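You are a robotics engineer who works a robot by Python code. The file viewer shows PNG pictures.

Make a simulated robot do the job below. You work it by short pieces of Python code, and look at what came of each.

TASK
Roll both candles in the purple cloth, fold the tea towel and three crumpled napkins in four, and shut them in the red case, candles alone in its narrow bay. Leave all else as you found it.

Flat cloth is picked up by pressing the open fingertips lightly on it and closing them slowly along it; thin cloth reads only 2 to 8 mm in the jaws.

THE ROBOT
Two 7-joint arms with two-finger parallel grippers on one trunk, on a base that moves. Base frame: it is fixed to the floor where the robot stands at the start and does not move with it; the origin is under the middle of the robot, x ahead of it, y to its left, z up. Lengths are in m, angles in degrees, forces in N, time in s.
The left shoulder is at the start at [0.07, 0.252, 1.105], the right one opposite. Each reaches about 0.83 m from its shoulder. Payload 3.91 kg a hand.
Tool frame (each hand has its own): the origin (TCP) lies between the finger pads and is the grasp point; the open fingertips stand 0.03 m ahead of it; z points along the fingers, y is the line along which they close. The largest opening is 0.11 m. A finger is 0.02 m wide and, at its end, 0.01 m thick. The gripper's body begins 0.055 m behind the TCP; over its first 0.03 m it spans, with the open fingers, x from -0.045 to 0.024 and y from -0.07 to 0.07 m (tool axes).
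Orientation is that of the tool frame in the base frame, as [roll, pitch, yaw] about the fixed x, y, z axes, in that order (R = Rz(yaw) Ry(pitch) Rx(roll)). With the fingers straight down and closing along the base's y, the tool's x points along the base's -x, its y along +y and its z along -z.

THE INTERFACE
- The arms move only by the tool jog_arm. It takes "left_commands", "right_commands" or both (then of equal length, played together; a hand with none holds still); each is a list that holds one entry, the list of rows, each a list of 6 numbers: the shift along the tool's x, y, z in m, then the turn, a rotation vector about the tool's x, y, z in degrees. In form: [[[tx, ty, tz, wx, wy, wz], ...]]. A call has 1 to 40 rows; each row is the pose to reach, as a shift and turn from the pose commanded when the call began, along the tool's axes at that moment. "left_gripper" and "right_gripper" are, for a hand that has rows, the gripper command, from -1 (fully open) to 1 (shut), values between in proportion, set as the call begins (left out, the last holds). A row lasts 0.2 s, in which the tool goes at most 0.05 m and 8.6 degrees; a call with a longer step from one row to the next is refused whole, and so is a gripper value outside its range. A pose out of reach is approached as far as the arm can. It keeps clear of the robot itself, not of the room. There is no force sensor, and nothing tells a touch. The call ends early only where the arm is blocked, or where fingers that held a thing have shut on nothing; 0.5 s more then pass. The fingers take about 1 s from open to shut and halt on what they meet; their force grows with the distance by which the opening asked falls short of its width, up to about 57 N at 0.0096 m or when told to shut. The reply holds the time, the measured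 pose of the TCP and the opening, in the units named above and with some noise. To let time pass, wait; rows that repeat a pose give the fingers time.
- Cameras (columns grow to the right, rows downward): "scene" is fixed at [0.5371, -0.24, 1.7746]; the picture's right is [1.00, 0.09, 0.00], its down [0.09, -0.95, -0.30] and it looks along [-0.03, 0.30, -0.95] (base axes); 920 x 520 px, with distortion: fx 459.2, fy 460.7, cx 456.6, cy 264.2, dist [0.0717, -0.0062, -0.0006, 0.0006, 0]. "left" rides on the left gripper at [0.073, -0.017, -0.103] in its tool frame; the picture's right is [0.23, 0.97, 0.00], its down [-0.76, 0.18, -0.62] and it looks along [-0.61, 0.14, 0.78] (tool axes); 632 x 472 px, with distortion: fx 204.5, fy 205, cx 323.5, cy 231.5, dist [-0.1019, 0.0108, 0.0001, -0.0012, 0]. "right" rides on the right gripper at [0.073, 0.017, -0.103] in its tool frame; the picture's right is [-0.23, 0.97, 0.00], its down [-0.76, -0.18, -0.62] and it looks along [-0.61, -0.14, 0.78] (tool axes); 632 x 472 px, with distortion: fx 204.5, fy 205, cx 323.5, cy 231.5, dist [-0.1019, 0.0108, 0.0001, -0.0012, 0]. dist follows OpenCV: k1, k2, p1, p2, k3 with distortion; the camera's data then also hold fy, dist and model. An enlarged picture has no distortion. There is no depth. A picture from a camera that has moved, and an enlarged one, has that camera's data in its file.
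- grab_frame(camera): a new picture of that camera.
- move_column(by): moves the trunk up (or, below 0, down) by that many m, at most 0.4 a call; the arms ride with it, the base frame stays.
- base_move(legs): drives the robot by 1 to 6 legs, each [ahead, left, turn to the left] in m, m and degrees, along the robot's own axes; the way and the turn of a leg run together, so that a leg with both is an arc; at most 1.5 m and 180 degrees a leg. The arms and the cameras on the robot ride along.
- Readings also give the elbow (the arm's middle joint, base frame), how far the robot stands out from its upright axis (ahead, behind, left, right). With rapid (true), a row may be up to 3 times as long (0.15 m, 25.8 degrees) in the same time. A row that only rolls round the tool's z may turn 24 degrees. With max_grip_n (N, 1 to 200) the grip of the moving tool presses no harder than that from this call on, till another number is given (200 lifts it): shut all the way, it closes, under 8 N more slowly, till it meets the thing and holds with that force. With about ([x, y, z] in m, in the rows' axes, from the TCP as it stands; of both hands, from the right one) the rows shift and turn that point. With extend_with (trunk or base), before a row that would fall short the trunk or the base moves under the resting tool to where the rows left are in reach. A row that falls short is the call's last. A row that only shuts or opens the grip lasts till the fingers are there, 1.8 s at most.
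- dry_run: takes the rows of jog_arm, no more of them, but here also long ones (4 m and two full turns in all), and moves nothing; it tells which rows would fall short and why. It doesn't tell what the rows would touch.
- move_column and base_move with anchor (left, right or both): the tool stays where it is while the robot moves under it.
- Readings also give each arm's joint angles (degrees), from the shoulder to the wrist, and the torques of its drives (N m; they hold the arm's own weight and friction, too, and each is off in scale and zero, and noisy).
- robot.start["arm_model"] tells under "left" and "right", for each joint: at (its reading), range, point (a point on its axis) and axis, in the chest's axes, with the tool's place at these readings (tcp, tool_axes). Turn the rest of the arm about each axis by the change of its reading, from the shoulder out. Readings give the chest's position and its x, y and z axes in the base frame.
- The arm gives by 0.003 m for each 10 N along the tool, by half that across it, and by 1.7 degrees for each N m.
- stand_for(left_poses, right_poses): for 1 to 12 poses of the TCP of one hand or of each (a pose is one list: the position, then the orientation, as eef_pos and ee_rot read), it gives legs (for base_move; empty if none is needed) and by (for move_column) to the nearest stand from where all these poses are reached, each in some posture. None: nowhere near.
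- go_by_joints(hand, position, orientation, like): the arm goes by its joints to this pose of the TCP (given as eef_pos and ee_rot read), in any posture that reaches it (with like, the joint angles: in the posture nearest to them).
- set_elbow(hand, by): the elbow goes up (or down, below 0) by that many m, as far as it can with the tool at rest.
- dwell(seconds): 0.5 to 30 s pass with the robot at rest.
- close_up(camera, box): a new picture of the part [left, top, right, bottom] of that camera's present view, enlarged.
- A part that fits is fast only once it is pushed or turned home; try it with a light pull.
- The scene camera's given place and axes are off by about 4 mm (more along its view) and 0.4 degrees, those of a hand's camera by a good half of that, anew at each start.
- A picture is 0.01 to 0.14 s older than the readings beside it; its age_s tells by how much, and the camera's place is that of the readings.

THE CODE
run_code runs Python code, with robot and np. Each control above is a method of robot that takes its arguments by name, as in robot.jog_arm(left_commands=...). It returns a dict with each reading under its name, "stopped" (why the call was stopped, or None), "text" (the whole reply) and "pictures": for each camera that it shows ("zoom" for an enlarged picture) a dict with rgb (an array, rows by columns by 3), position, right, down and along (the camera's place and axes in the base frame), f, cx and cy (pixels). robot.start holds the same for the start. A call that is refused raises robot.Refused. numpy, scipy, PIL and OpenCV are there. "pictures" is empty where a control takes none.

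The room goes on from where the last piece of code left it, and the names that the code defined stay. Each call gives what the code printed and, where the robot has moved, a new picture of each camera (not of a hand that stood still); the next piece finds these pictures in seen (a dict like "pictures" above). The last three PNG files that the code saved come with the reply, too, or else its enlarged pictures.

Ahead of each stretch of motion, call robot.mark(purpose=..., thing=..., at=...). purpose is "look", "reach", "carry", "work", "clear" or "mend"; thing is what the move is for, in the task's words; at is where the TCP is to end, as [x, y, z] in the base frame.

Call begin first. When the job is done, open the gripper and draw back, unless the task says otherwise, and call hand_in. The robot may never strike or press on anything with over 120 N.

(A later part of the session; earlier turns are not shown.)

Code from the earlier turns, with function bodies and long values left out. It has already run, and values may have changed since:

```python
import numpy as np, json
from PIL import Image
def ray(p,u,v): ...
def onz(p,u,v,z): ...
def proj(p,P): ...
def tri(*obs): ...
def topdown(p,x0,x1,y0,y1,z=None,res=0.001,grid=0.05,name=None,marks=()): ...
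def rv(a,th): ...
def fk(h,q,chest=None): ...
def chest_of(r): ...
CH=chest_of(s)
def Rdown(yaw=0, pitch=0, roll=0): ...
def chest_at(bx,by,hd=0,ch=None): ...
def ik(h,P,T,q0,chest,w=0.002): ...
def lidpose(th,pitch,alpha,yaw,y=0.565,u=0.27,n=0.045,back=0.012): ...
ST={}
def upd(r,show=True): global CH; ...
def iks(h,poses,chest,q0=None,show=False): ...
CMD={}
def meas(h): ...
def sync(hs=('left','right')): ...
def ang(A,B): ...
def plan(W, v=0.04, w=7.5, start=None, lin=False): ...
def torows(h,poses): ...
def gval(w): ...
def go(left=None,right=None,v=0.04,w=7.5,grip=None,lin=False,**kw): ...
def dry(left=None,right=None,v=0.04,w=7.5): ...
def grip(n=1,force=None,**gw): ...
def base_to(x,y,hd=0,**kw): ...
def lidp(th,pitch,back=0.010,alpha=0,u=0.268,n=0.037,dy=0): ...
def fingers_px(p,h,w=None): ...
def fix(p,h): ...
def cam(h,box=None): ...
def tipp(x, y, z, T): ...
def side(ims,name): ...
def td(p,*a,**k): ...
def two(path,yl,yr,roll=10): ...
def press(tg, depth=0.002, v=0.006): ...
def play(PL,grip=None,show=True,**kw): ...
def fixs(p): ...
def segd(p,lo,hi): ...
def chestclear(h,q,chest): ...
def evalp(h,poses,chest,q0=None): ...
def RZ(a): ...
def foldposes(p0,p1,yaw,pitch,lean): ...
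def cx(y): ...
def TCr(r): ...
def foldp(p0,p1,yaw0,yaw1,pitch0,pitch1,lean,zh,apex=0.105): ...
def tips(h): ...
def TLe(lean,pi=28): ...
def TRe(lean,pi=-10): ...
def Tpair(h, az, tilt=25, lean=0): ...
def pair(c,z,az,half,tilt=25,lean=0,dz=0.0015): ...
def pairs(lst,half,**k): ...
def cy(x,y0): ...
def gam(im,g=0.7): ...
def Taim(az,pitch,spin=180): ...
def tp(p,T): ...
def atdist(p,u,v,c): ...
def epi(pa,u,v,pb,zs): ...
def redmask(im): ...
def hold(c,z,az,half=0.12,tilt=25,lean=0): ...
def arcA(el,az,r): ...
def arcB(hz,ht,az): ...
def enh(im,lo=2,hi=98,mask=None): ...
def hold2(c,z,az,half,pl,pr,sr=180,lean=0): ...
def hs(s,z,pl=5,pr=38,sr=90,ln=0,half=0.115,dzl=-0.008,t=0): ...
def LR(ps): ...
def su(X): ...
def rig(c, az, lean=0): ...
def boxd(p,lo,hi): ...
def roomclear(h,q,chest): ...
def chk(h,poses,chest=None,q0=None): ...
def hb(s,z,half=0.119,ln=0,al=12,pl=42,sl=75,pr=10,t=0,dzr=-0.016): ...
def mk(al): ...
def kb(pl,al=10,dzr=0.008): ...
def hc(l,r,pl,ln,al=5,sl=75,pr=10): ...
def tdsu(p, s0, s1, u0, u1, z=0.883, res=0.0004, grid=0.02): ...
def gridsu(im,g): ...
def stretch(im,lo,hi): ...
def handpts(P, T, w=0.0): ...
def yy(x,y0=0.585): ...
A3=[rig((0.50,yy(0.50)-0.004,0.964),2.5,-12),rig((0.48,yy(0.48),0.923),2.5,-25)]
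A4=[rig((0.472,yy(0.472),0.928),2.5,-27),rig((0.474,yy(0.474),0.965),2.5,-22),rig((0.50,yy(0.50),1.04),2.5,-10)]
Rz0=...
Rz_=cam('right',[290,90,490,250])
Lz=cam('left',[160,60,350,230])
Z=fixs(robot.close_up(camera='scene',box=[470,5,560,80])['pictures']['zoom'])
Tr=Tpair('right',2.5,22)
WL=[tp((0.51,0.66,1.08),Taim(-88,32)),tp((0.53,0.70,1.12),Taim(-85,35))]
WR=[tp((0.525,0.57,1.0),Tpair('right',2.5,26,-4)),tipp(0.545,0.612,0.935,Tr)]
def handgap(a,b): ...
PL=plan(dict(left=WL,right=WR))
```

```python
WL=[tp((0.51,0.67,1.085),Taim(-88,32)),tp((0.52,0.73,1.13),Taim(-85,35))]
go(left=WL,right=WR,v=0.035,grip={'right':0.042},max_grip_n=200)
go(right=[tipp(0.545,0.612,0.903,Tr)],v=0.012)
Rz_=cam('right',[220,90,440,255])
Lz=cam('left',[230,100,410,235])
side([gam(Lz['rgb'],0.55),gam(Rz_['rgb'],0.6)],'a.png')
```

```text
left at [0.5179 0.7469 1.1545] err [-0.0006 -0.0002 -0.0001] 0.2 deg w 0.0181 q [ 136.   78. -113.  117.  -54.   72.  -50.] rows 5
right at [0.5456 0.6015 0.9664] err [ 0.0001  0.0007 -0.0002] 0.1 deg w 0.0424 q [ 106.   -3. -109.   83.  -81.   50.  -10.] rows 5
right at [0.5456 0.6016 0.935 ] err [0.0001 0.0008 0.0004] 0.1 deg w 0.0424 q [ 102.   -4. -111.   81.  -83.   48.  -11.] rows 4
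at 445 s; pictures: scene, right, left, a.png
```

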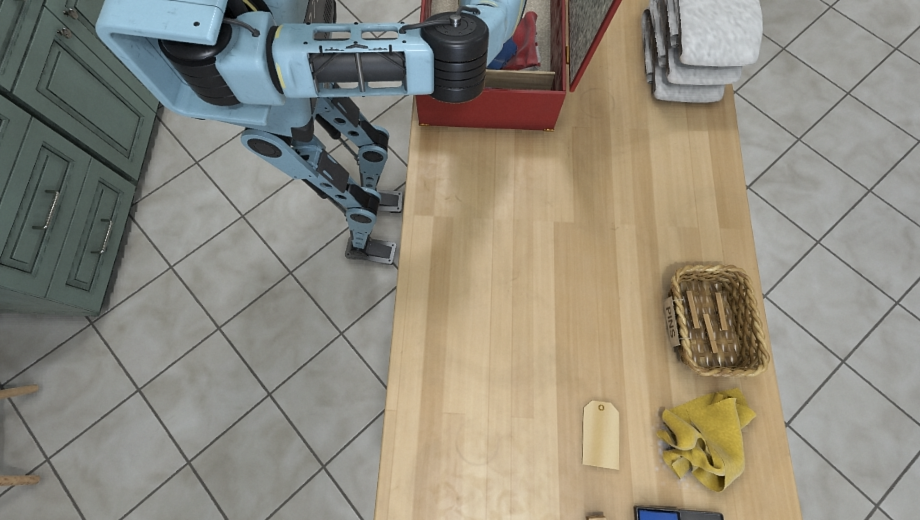

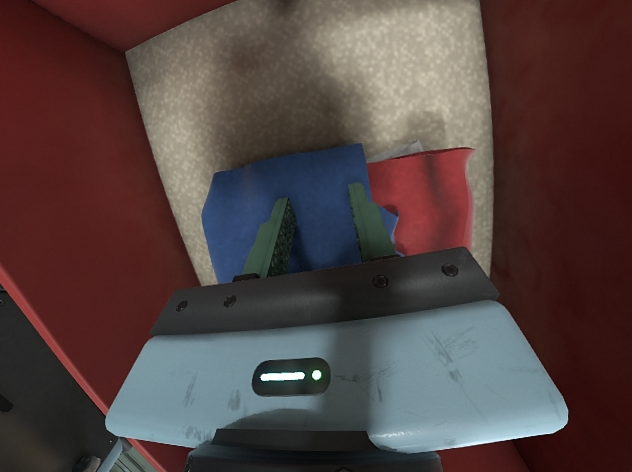

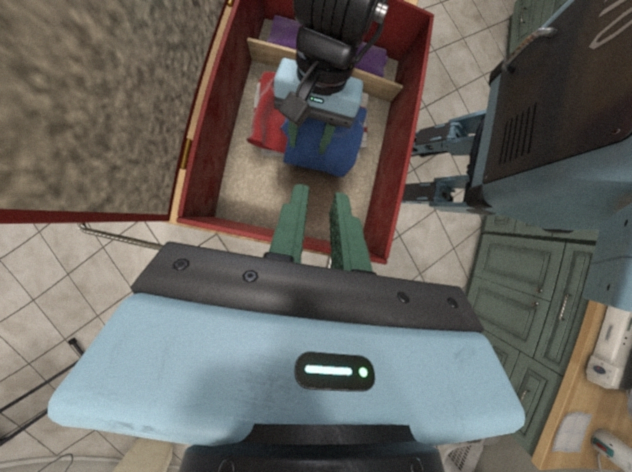

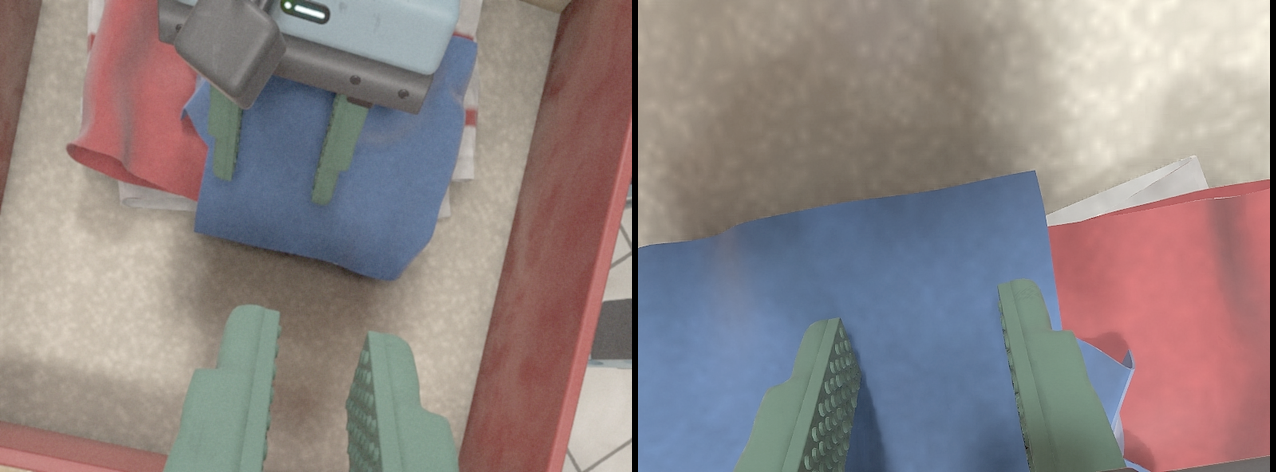

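```python
go(right=[tipp(0.545,0.612,0.897,Tr)],v=0.006)
grip(right=0,force=7)
Rz_=cam('right',[220,90,440,255])
Lz=cam('left',[230,100,410,235])
side([gam(Lz['rgb'],0.55),gam(Rz_['rgb'],0.6)],'a.png')
```

```text
right at [0.5455 0.6019 0.9306] err [0.     0.0011 0.002 ] 0.2 deg w 0.0424 q [ 102.   -4. -111.   80.  -84.   47.  -11.] rows 1
right at [0.5447 0.6021 0.9301] err [-0.0008  0.0013  0.0015] 0.3 deg w 0.0024 q [ 102.   -4. -111.   80.  -84.   47.  -11.] rows 1
at 449 s; pictures: scene, right, a.png
```

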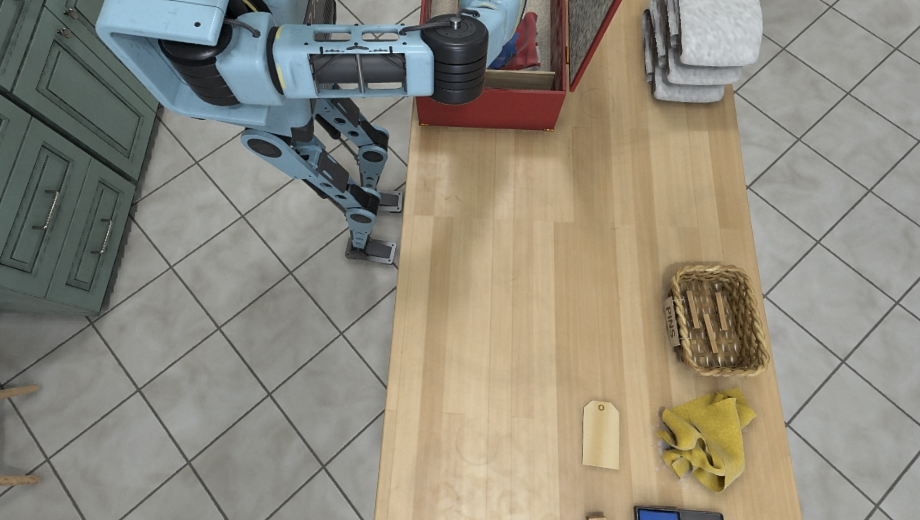

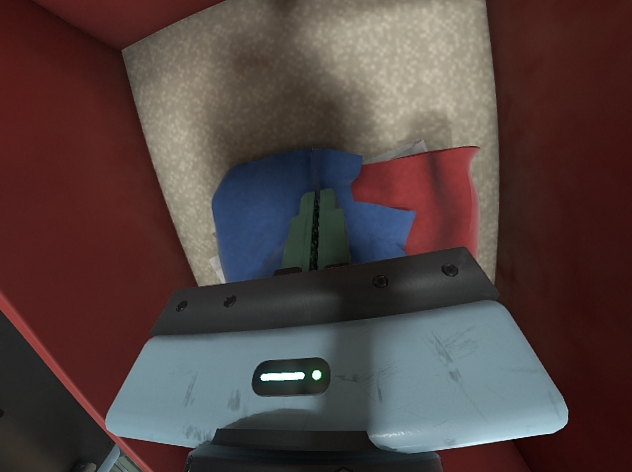

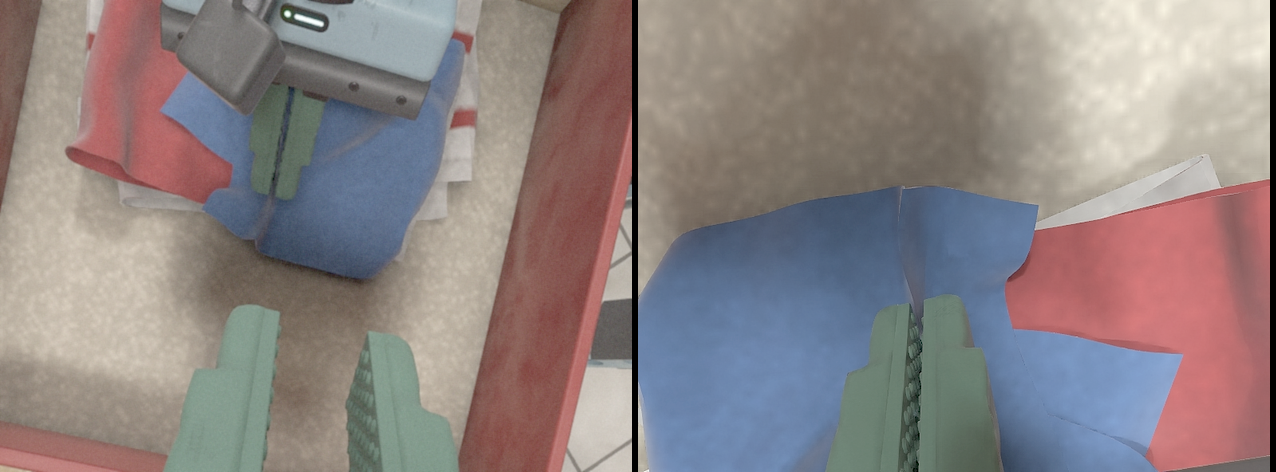

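```python
WR=[tp((0.545,0.60,1.0),Tr),tp((0.55,0.56,1.15),Tpair('right',2.5,30)),tp((0.56,0.52,1.28),Taim(75,40)),tp((0.57,0.45,1.38),Taim(50,50))]
PL=plan(dict(right=WR));print([handgap(CMD['left'],b) for b in PL['right']])
if dry(right=WR): go(right=WR,v=[0.025,0.035,0.035,0.03],grip={'right':0},max_grip_n=40)
robot.dwell(seconds=0.5)
L=cam('left');Lz=cam('left',[230,60,390,190])
side([gam(L['rgb'],0.6),gam(Lz['rgb'],0.55)],'a.png')
Z=fixs(robot.close_up(camera='scene',box=[430,0,580,90])['pictures']['zoom']);Image.fromarray(gam(Z['rgb'],0.7)).save('c.png')
```

```text
[np.float64(0.113), np.float64(0.111), np.float64(0.126), np.float64(0.156), np.float64(0.16), np.float64(0.167), np.float64(0.183), np.float64(0.205), np.float64(0.22), np.float64(0.232), np.float64(0.25), np.float64(0.274), np.float64(0.302), np.float64(0.317)]
dry 14 rows: every row is in reach
right at [0.5547 0.4338 1.3994] err [-0.0005  0.0014  0.0001] 0.3 deg w 0.0022 q [147.  34. -90. 106. -72.  57.  32.] rows 17
at 456 s; pictures: scene, right, a.png, c.png
```

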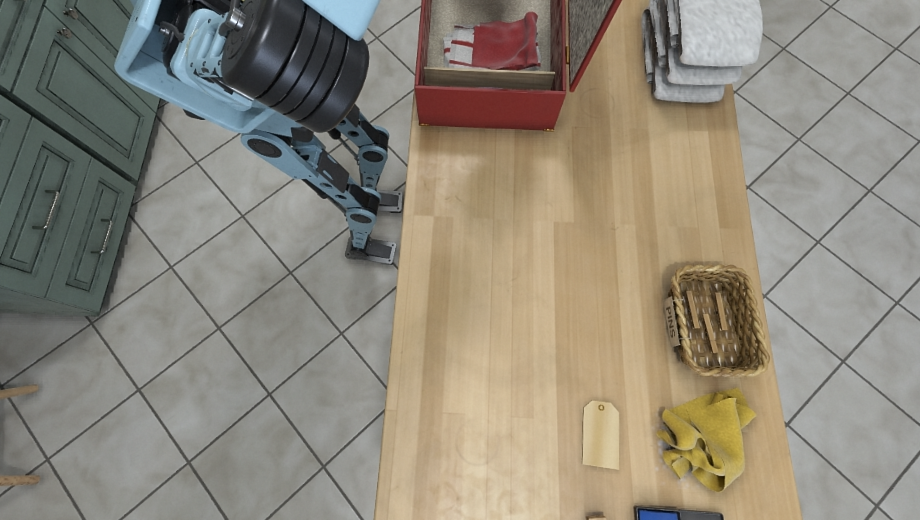

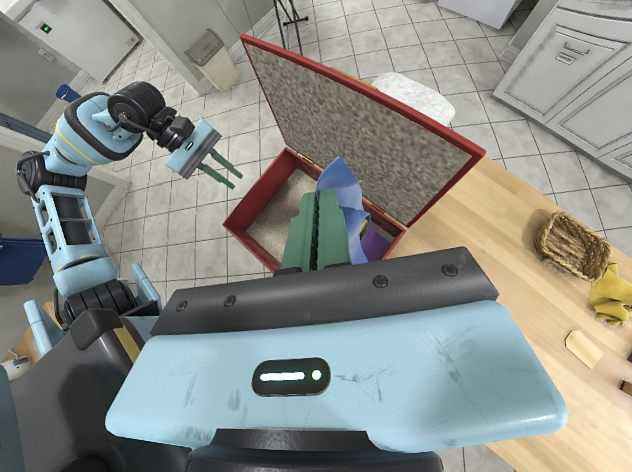

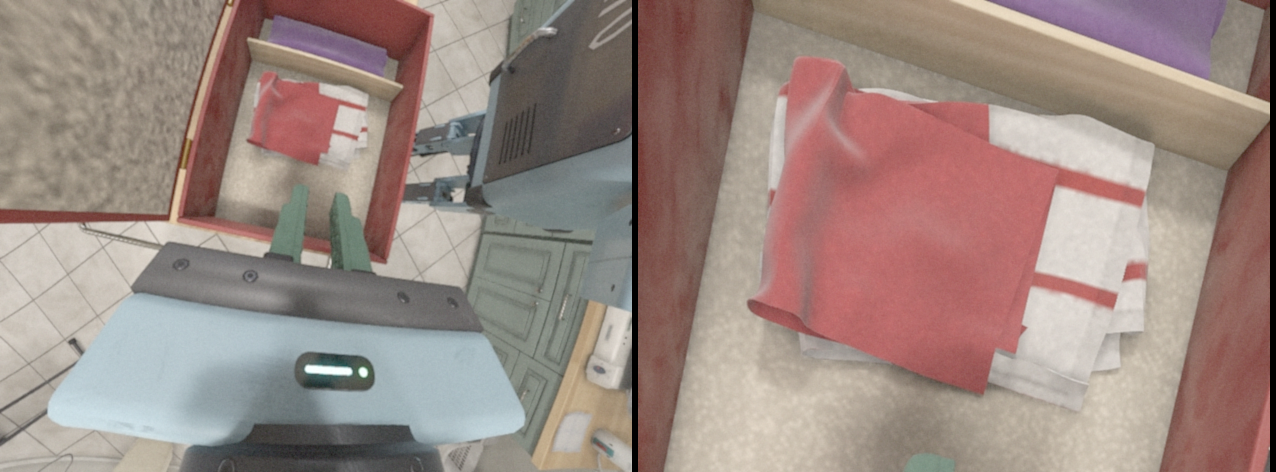

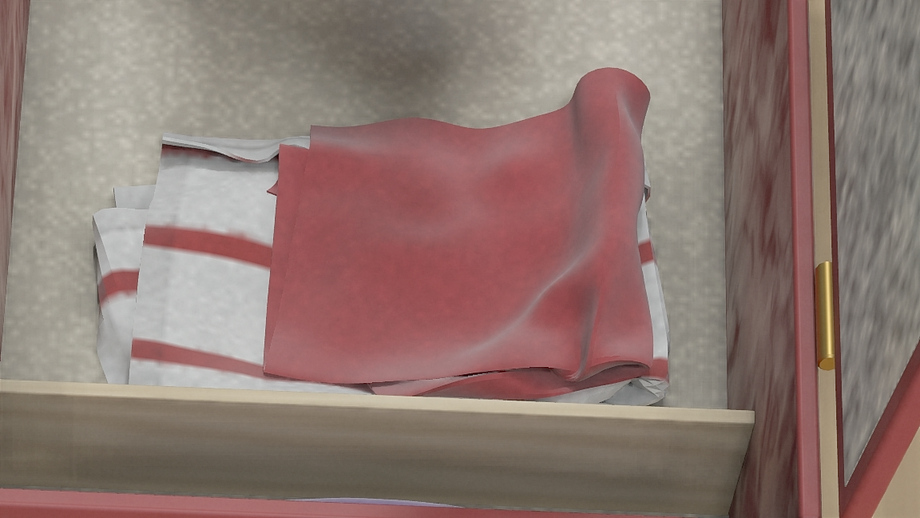

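```python
robot.mark(purpose='mend',thing='blue napkin, refold',at=[0.70,-0.12,1.45])
base_to(0.20,-0.03)
WR=[tp((0.70,-0.13,1.45),Taim(20,55))]
WL=[tp((0.61,0.07,1.13),Taim(-66,76))]
print(chk('left',WL),evalp('right',WR,CH))
if dry(left=WL,right=WR):
    go(left=WL,right=WR,v=0.03,w=7,grip={'left':0.03},max_grip_n=40);robot.dwell(seconds=2)
print(ST['left_elbow'])
L=cam('left');Image.fromarray(gam(L['rgb'],0.6)).save('a.png')
Z=fixs(robot.close_up(camera='scene',box=[560,240,820,440])['pictures']['zoom'])
Image.fromarray(gam(Z['rgb'],0.6)).save('b.png')
```

```text
t 461.1 stopped None base [0.201, -0.0261, 0.1] chest [0.2111, -0.0259, 1.2402] bow 13.4
  left [0.585, 0.273, 1.1541] [179.9, -34.9, -84.7] w 0.0181 q [138.7, 77.6, -116.2, 117.0, -53.4, 70.9, -50.5]
  right [0.6248, -0.0399, 1.3992] [-179.8, -50.0, 50.1] w 0.0022 q [147.2, 33.6, -90.4, 106.1, -71.9, 57.4, 31.7]
({}, array([ 119.,   68., -119.,  135.,  -49.,   -0.,  -47.]), array([0.38, 0.52, 1.26])) (np.float64(0.0), np.float64(0.142), 99, 99, 36, 68)
dry 7 rows: every row is in reach
left at [0.5983 0.0974 1.1373] err [0.0001 0.0008 0.    ] 0.2 deg w 0.03 q [ 119.   68. -118.  135.  -52.    0.  -44.] rows 7
right at [ 0.6768 -0.138   1.4678] err [-0.0001  0.0004  0.0006] 0.4 deg w 0.0022 q [153.  36. -91.  99. -86.  73.  50.] rows 7
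[0.3761, 0.5259, 1.261]
at 467 s; pictures: scene, right, left, a.png, b.png
```

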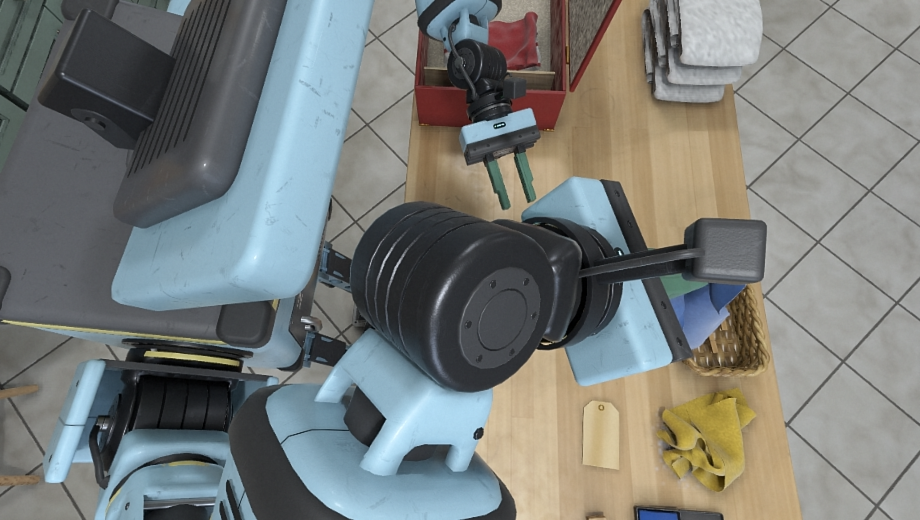

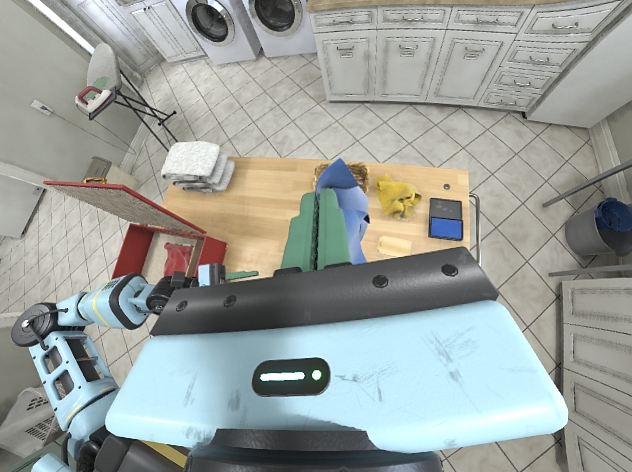

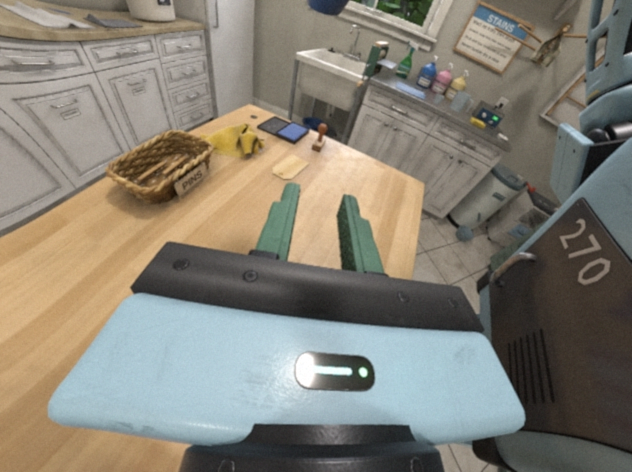

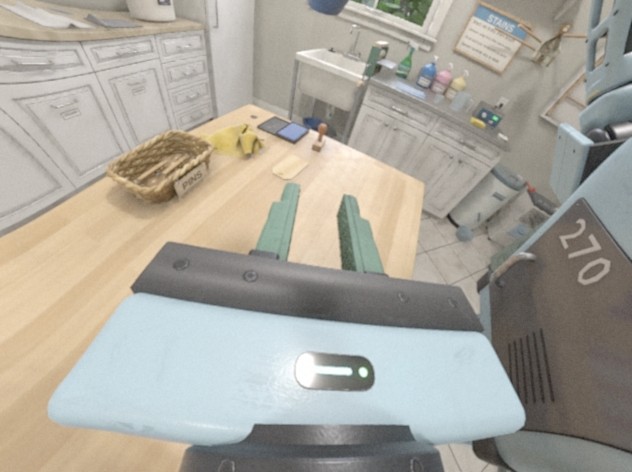

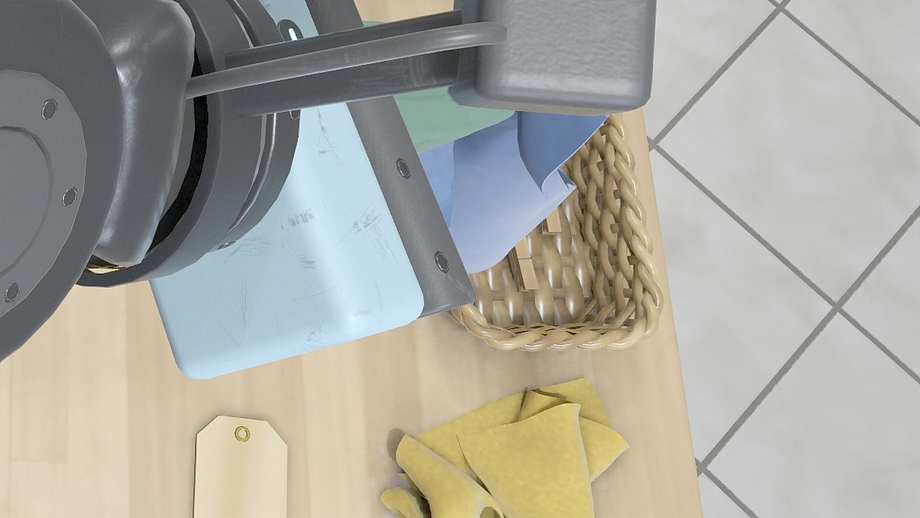

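```python
WR=[tp((0.70,-0.12,1.33),Taim(20,55))]
if dry(right=WR):
    go(right=WR,v=0.03,max_grip_n=40);robot.dwell(seconds=1)
L=cam('left');Lz=cam('left',[200,0,460,195])
side([gam(L['rgb'],0.6),gam(Lz['rgb'],0.55)],'a.png')
Z=fixs(robot.close_up(camera='scene',box=[560,240,780,420])['pictures']['zoom'])
Image.fromarray(gam(Z['rgb'],0.6)).save('b.png')
```

```text
dry 4 rows: every row is in reach
right at [ 0.6772 -0.1283  1.3469] err [ 0.0003  0.0001 -0.0003] 0.4 deg w 0.0022 q [ 145.   41.  -97.  118. -101.   66.   66.] rows 5
at 470 s; pictures: scene, right, a.png, b.png
```

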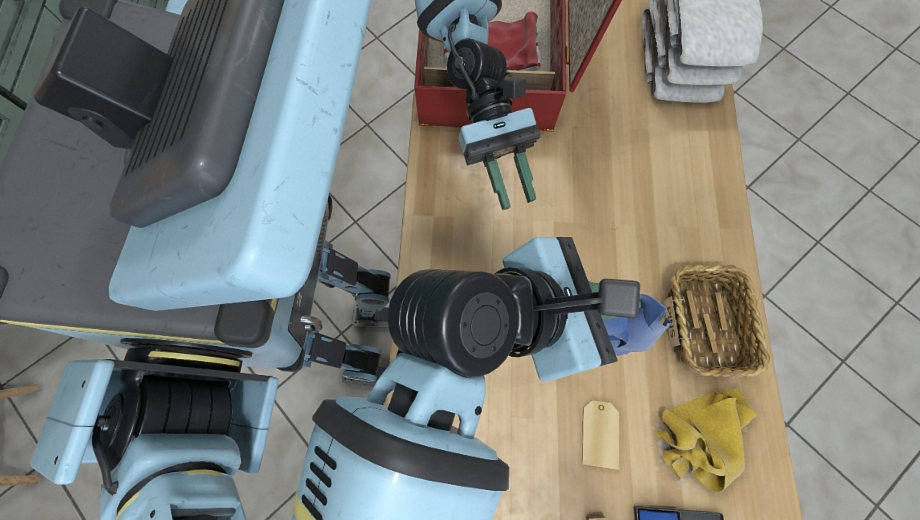

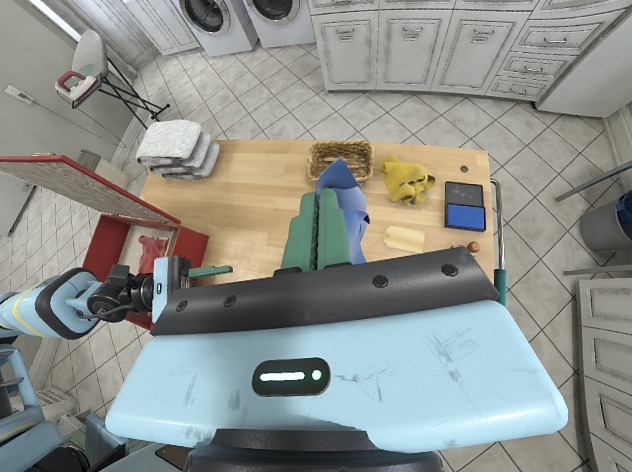

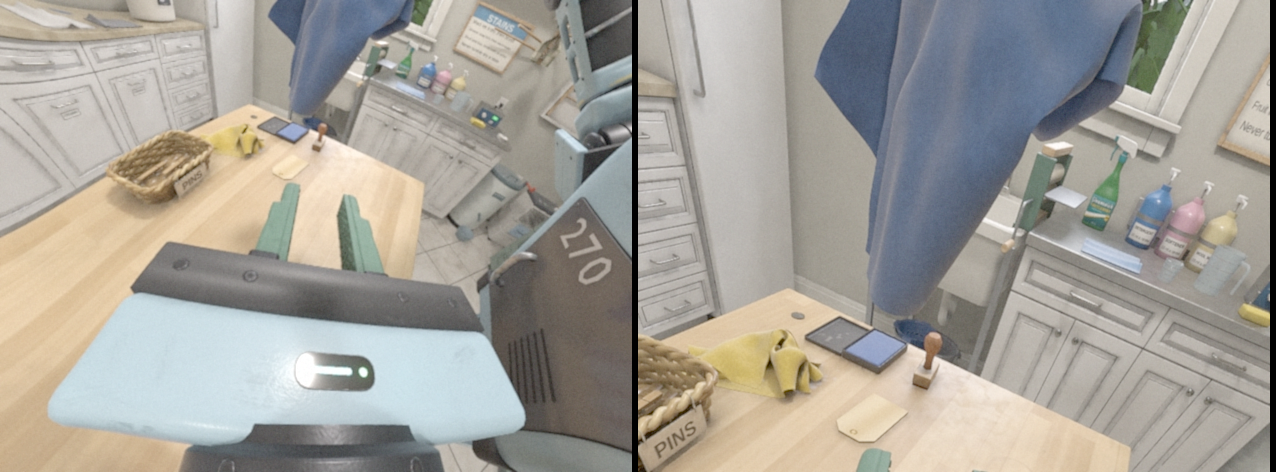

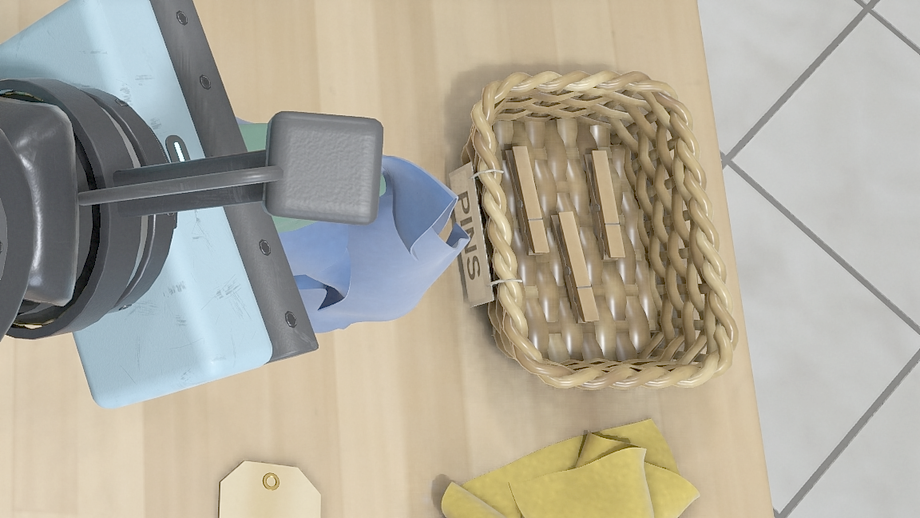

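```python
print(tips('left'),tips('right'))
```

```text
[0.61   0.0704 1.1301] [ 0.7004 -0.1201  1.3297]
at 470 s; pictures: none, as the robot has not moved
```

```python
from PIL import Image
S=cam('scene'); L=cam('left'); R=cam('right')
Image.fromarray(S['rgb']).save('s.png'); Image.fromarray(L['rgb']).resize((1264,944)).save('l.png'); Image.fromarray(R['rgb']).save('r.png')
```

```text
at 470 s; pictures: s.png, l.png, r.png
```

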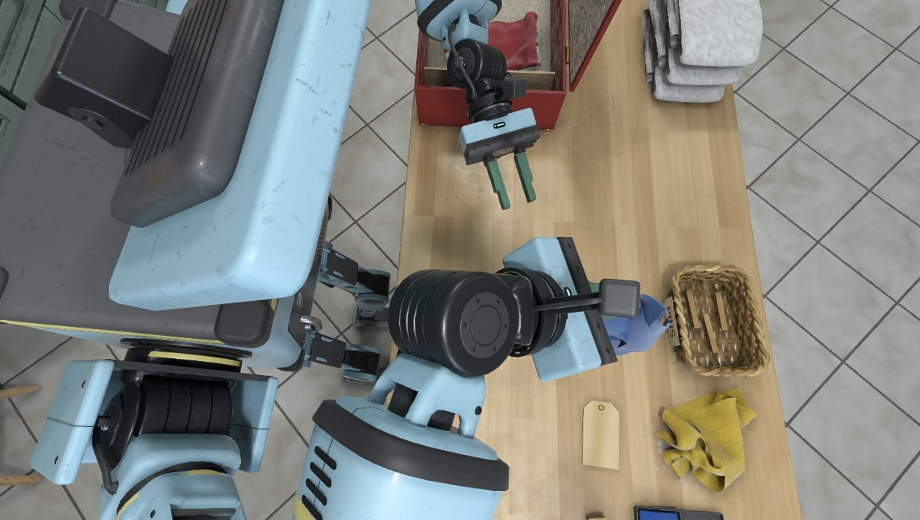

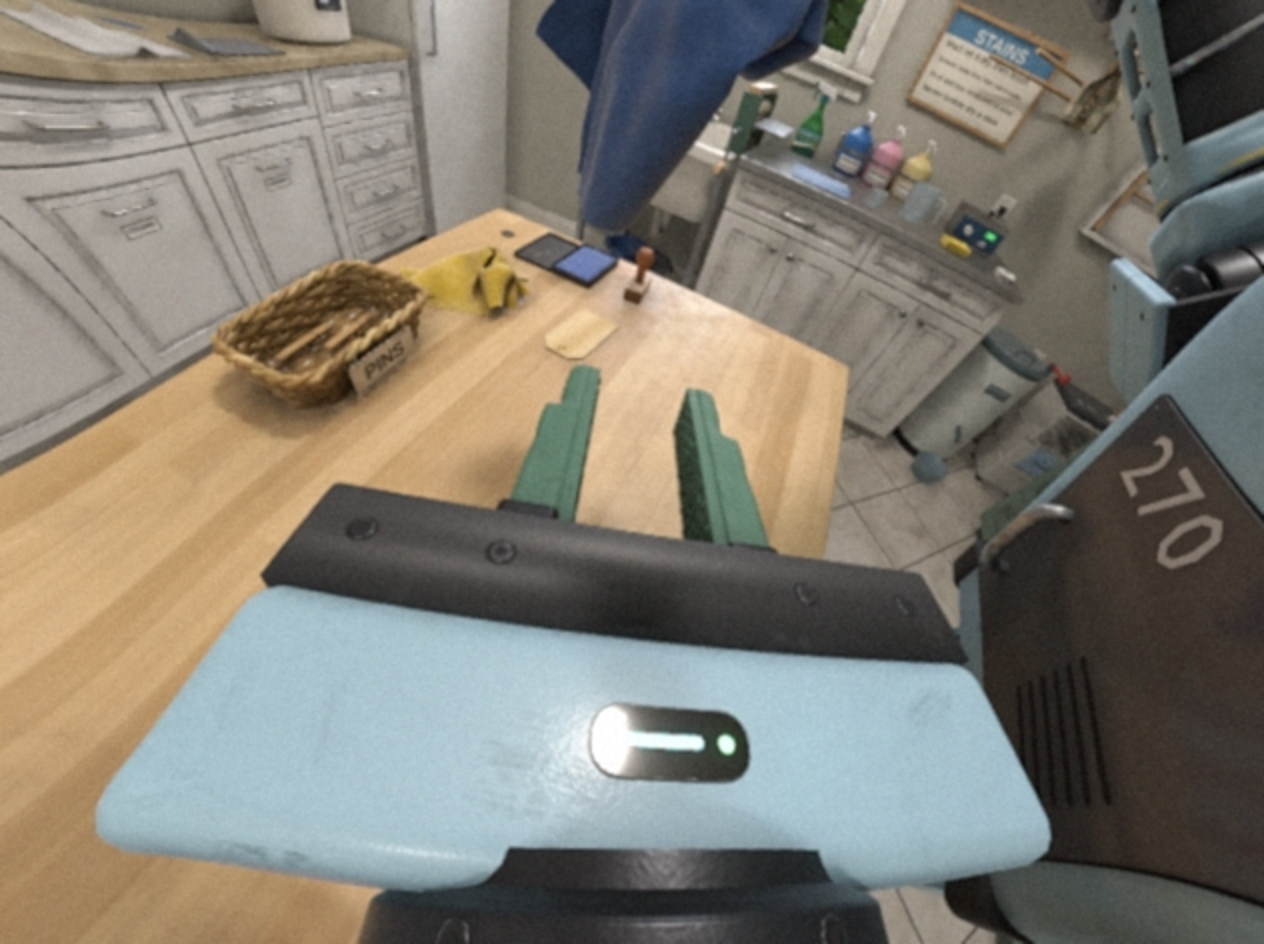

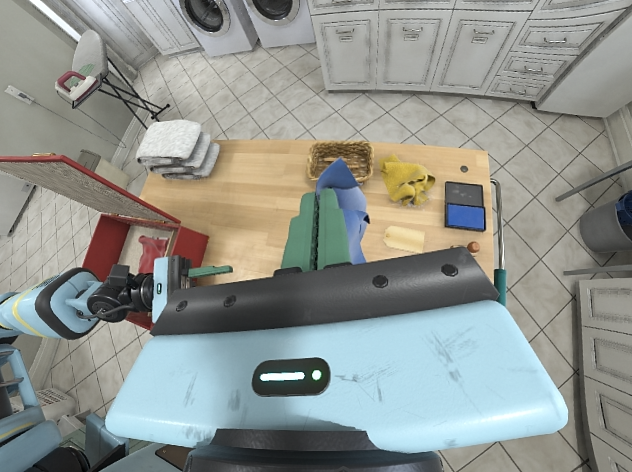

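```python
Lz=cam('left',[240,0,440,150]); Rz_=cam('right',[270,140,410,270]); Sz=cam('scene',[570,260,700,380])
Image.fromarray(gam(Lz['rgb'],0.6)).save('lz.png'); Image.fromarray(Rz_['rgb']).save('rz.png'); Image.fromarray(Sz['rgb']).save('sz.png')
print(Lz['rgb'].shape,Rz_['rgb'].shape,Sz['rgb'].shape)
```

```text
(472, 632, 3) (472, 632, 3) (518, 920, 3)
at 470 s; pictures: lz.png, rz.png, sz.png
```

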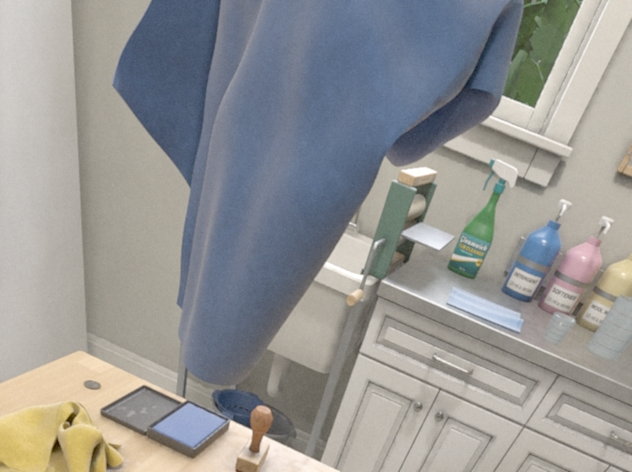

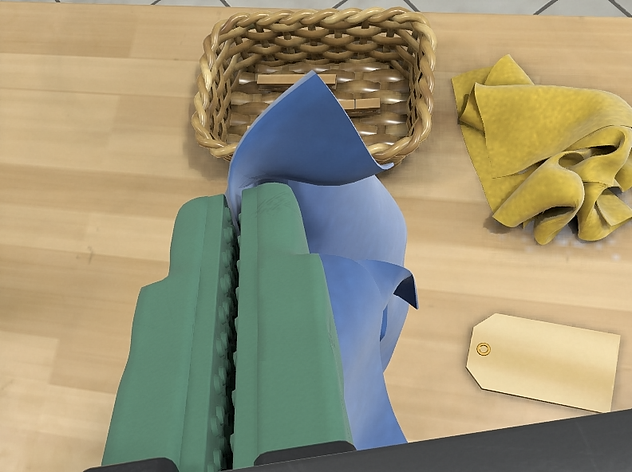

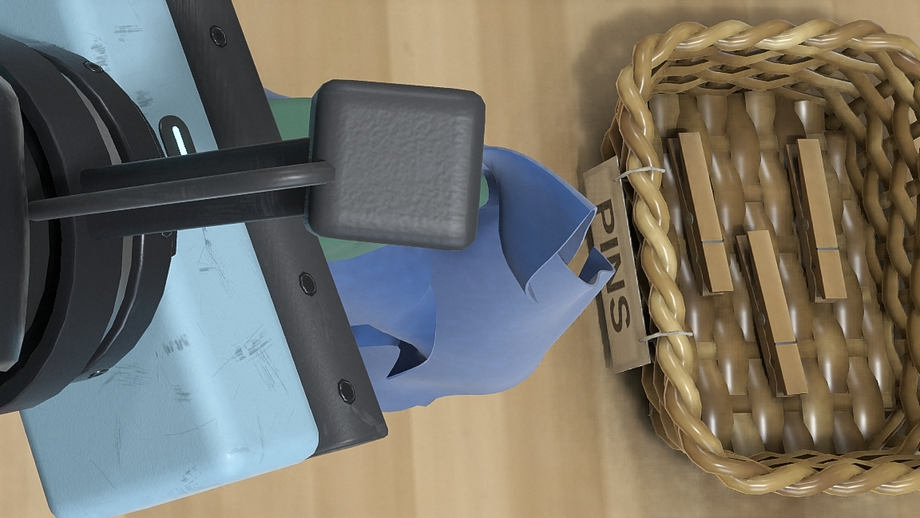

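```python
print(tri((Lz,113,85),(Rz_,313,70)))
print(tri((Lz,113,85),(Sz,597,207)))
print(tri((Rz_,313,70),(Sz,597,207)))
print(tri((Lz,113,85),(Sz,613,268)))
print(tri((Rz_,392,165),(Sz,531,300)))
print(tri((Lz,178,303),(Sz,613,268)))
print(tri((Rz_,417,308),(Sz,388,378)))
print(tri((Lz,397,165),(Sz,388,378)))
for u,v in [(215,385),(178,303),(397,165),(497,100)]:
    o,d=ray(Lz,u,v); t=(-0.12-o[1])/d[1]; print(u,v,(o+t*d).round(3))
```

```text
(array([ 0.8088, -0.1056,  1.2106]), [0.0139, 0.0139])
(array([ 0.7865, -0.0947,  1.2045]), [0.0002, 0.0002])
(array([ 0.7176, -0.1343,  1.3626]), [0.0006, 0.0006])
(array([ 0.7944, -0.1097,  1.2016]), [0.0029, 0.0029])
(array([ 0.7165, -0.1482,  1.3324]), [0.0018, 0.0018])
(array([ 0.7875, -0.1113,  1.1396]), [0.031, 0.031])
(array([ 0.7167, -0.1548,  1.238 ]), [0.002, 0.002])
(array([ 0.6936, -0.1588,  1.2182]), [0.0268, 0.0268])
215 385 [ 0.729 -0.12   1.092]
178 303 [ 0.761 -0.12   1.127]
397 165 [ 0.657 -0.12   1.212]
497 100 [ 0.627 -0.12   1.238]
at 470 s; pictures: none, as the robot has not moved
```

```python
for az,pt,pos in [(100,55,(0.66,-0.14,1.35)),(110,45,(0.66,-0.14,1.35)),(120,35,(0.66,-0.14,1.35)),(120,45,(0.64,-0.14,1.35))]:
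    PL=plan({'right':[tp(pos,Taim(az,pt))]})
    print(az,pt,pos,chk('right',PL['right']))
    dry(right=[tp(pos,Taim(az,pt))])
print([ (j['range']) for j in robot.start['arm_model']['right']['joints']] if 'joints' in robot.start['arm_model']['right'] else robot.start['arm_model']['right'].keys())
```

```text
100 55 (0.66, -0.14, 1.35) ({}, array([118.,  42., -70.,  83., -39.,  84., -45.]), array([ 0.48, -0.48,  1.31]))
dry 12 rows: every row is in reach
110 45 (0.66, -0.14, 1.35) ({}, array([123.,  34., -73.,  72., -41.,  98., -52.]), array([ 0.5 , -0.44,  1.34]))
dry 13 rows: every row is in reach
120 35 (0.66, -0.14, 1.35) ({}, array([127.,  27., -75.,  64., -44., 109., -61.]), array([ 0.51, -0.4 ,  1.37]))
dry 15 rows: every row is in reach
120 45 (0.64, -0.14, 1.35) ({}, array([122.,  32., -71.,  71., -38., 104., -58.]), array([ 0.51, -0.43,  1.34]))
dry 14 rows: every row is in reach
dict_keys(['at', 'range', 'point', 'axis', 'slides', 'tcp', 'tool_axes'])
at 470 s; pictures: scene
```

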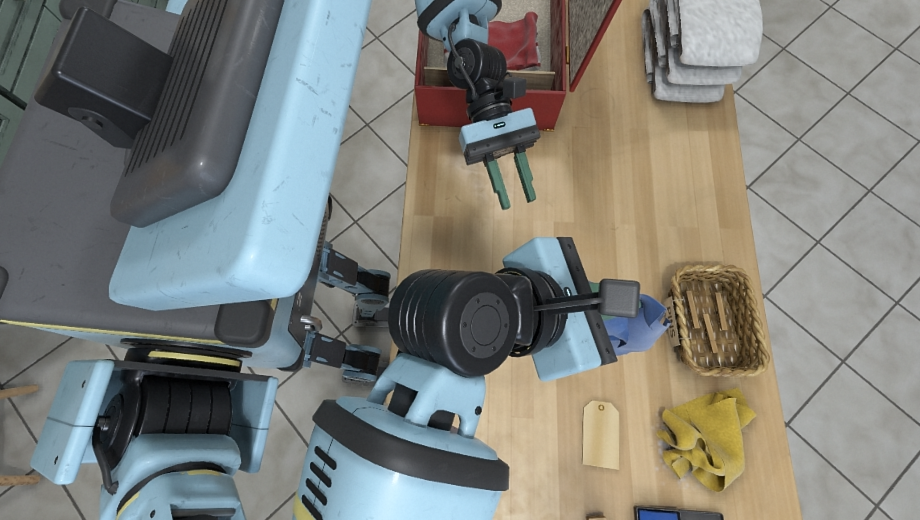

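```python
Rg=[tp((0.67,-0.17,1.34),Taim(112,55))]; Lg=[tp((0.625,0.04,1.20),Taim(-78,80))]
print(chk('left',plan({'left':Lg})['left']))
if dry(left=Lg,right=Rg):
    robot.mark(purpose='reach',thing='corner of the blue napkin',at=list(Lg[0][0]))
    go(left=Lg,right=Rg)
    upd(robot.dwell(seconds=1.5),False)
    L=cam('left'); Lz=cam('left',[220,20,440,230]); Sz=cam('scene',[470,200,700,400])
    Image.fromarray(gam(Lz['rgb'],0.7)).save('lz.png'); Image.fromarray(Sz['rgb']).save('sz.png')
```

```text
({}, array([103.,  62., -89., 125., -33.,  19., -58.]), array([0.41, 0.51, 1.24]))
dry 13 rows: every row is in reach
left at [0.6182 0.0694 1.205 ] err [-0.0007  0.0005 -0.0002] 0.4 deg w 0.03 q [100.  63. -86. 125. -37.  20. -55.] rows 13
right at [ 0.6792 -0.1924  1.3571] err [-0.      0.0004 -0.0001] 0.3 deg w 0.0022 q [118.  38. -72.  70. -34.  98. -60.] rows 13
at 475 s; pictures: scene, right, left, lz.png, sz.png
```

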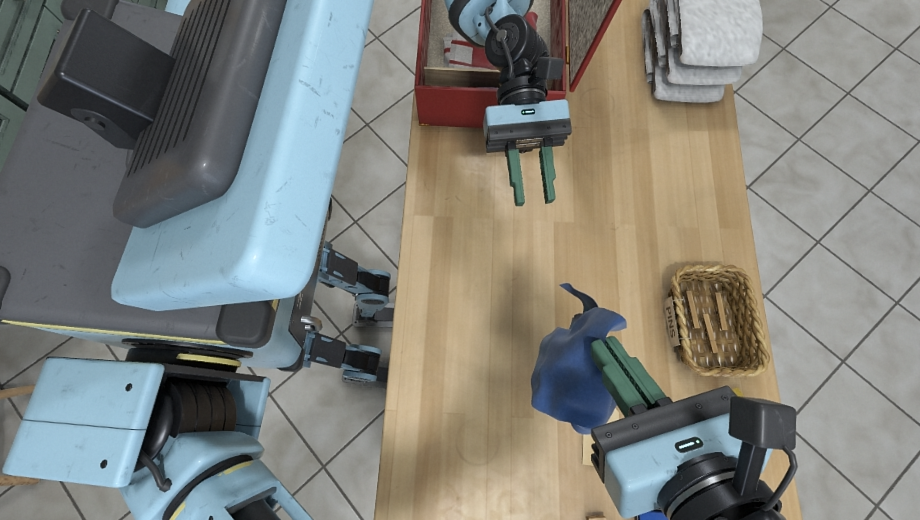

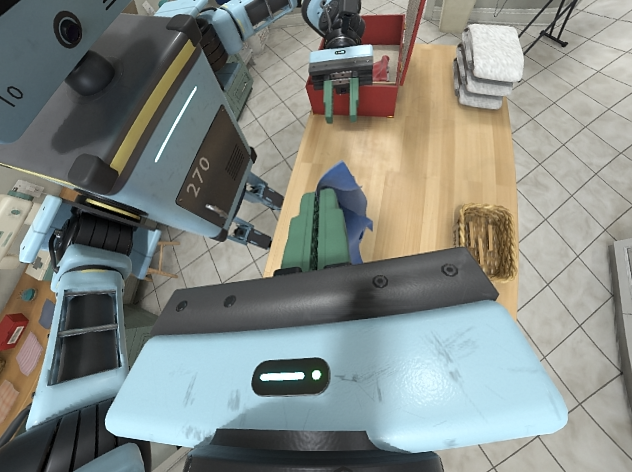

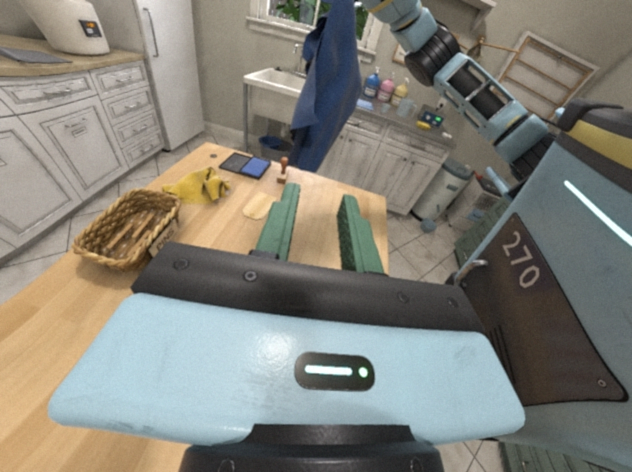

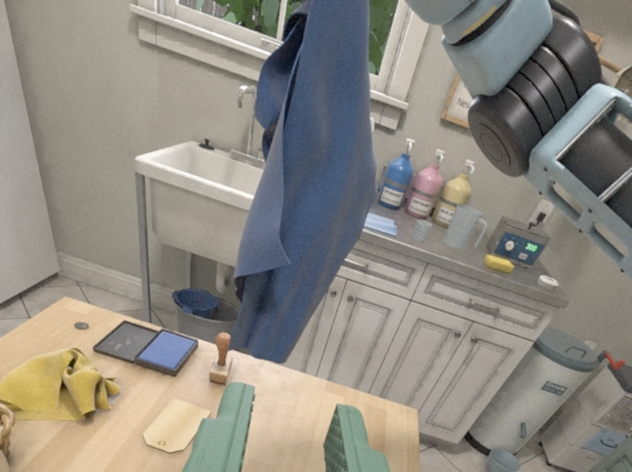

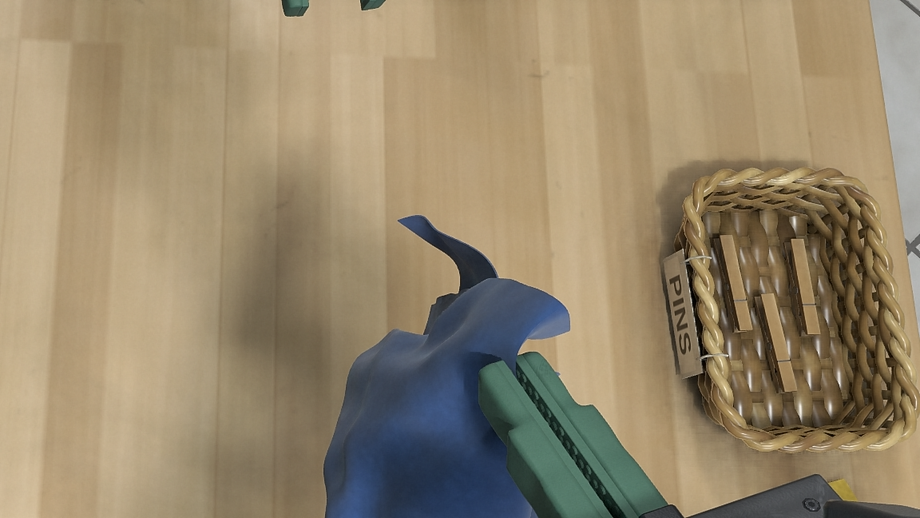

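```python
Lz=cam('left',[280,70,380,170]); Sz=cam('scene',[540,270,620,330])
Image.fromarray(gam(Lz['rgb'],0.7)).save('lz.png'); Image.fromarray(gam(Sz['rgb'],0.7)).save('sz.png')
```

```text
at 475 s; pictures: lz.png, sz.png
```

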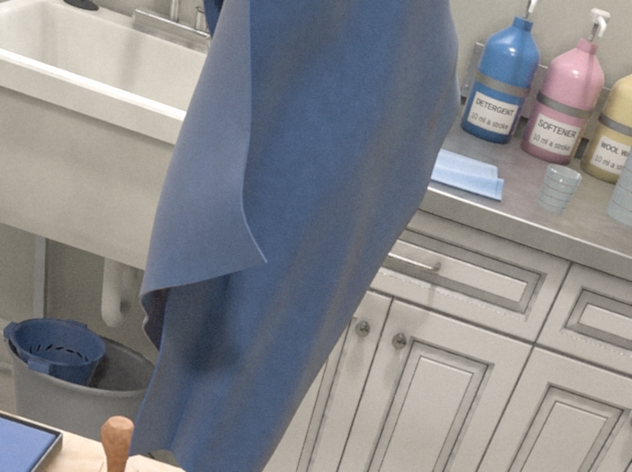

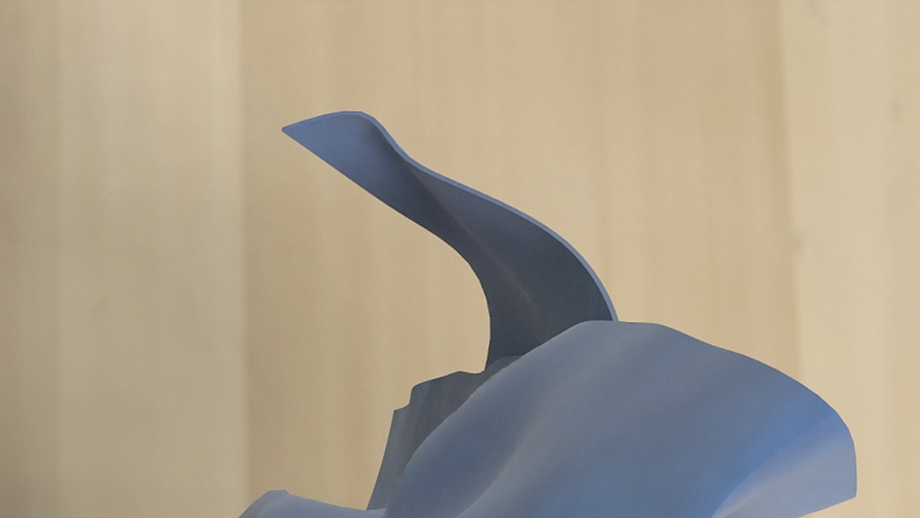

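```python
def curve3(pa,A,pb,B):
    # for each point of polyline A in pa, best match on polyline B in pb
    B=np.array(B,float);Bd=np.vstack([np.linspace(B[i],B[i+1],25) for i in range(len(B)-1)])
    out=[]
    for a in A:
        rs=[tri((pa,*a),(pb,*b)) for b in Bd];k=int(np.argmin([r[1][0] for r in rs]));out.append(rs[k][0]);print(a,Bd[k].round(),rs[k][0].round(4),rs[k][1])
    return np.array(out)
print(tri((Lz,267,262),(Sz,282,129)))
print('upper');E1=curve3(Lz,[(255,240),(244,210),(244,185),(249,130),(251,70),(250,10)],Sz,[(282,129),(330,115),(360,112),(380,125),(410,160),(500,200),(560,240),(600,290),(616,320)])
print('lower');E2=curve3(Lz,[(240,269),(210,278),(180,285),(150,291)],Sz,[(282,129),(340,172),(400,215),(450,245),(480,275),(490,320),(486,368)])
```

```text
(array([ 0.6559, -0.0777,  1.2095]), [0.003, 0.003])
upper
(255, 240) [358. 112.] [ 0.6627 -0.0761  1.2147] [0.0, 0.0]
(244, 210) [401. 150.] [ 0.6682 -0.0823  1.2185] [0.0, 0.0]
(244, 185) [421. 165.] [ 0.67   -0.0855  1.223 ] [0.0001, 0.0001]
(249, 130) [455. 180.] [ 0.6722 -0.0903  1.2336] [0.0001, 0.0001]
(251, 70) [500. 200.] [ 0.6756 -0.0956  1.2445] [0.0, 0.0]
(250, 10) [552. 235.] [ 0.68   -0.1025  1.2544] [0.0, 0.0]
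lower
(240, 269) [370. 194.] [ 0.6672 -0.0851  1.2034] [0.0, 0.0]
(210, 278) [417. 225.] [ 0.6755 -0.0877  1.1975] [0.0, 0.0]
(180, 285) [468. 262.] [ 0.6847 -0.0912  1.1915] [0.0, 0.0]
(150, 291) [485. 296.] [ 0.6915 -0.0939  1.1853] [0.0026, 0.0026]
at 475 s; pictures: none, as the robot has not moved
```

```python
T=Taim(-44,86);G=np.array([0.675,-0.088,1.211])
Lg=[tp(G-0.055*T[:,2]+[0,0.004,0],T),tp(G-0.03*T[:,2]+[0,0.001,0],T)]
PL=plan({'left':Lg});print(chk('left',PL['left']),evalp('left',PL['left'],CH))
if dry(left=Lg):
    robot.mark(purpose='reach',thing='corner of the blue napkin',at=list(tp(G,T)[0]))
    go(left=Lg,v=[0.04,0.02])
    Lz=cam('left',[250,130,390,260]); Sz=cam('scene',[520,250,620,330])
    Image.fromarray(gam(Lz['rgb'],0.7)).save('lz.png'); Image.fromarray(gam(Sz['rgb'],0.7)).save('sz.png')
```

```text
({}, array([ 131.,   28., -119.,  135.,   -6.,  -57.,  -60.]), array([0.51, 0.36, 1.37])) (np.float64(0.0), np.float64(0.075), 130, 139, 28, 57)
dry 6 rows: every row is in reach
left at [ 0.6316 -0.0448  1.2154] err [-0.0003  0.0006  0.0002] 0.2 deg w 0.03 q [ 140.   23. -128.  135.  -10.  -58.  -48.] rows 7
at 478 s; pictures: scene, left, lz.png, sz.png
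```

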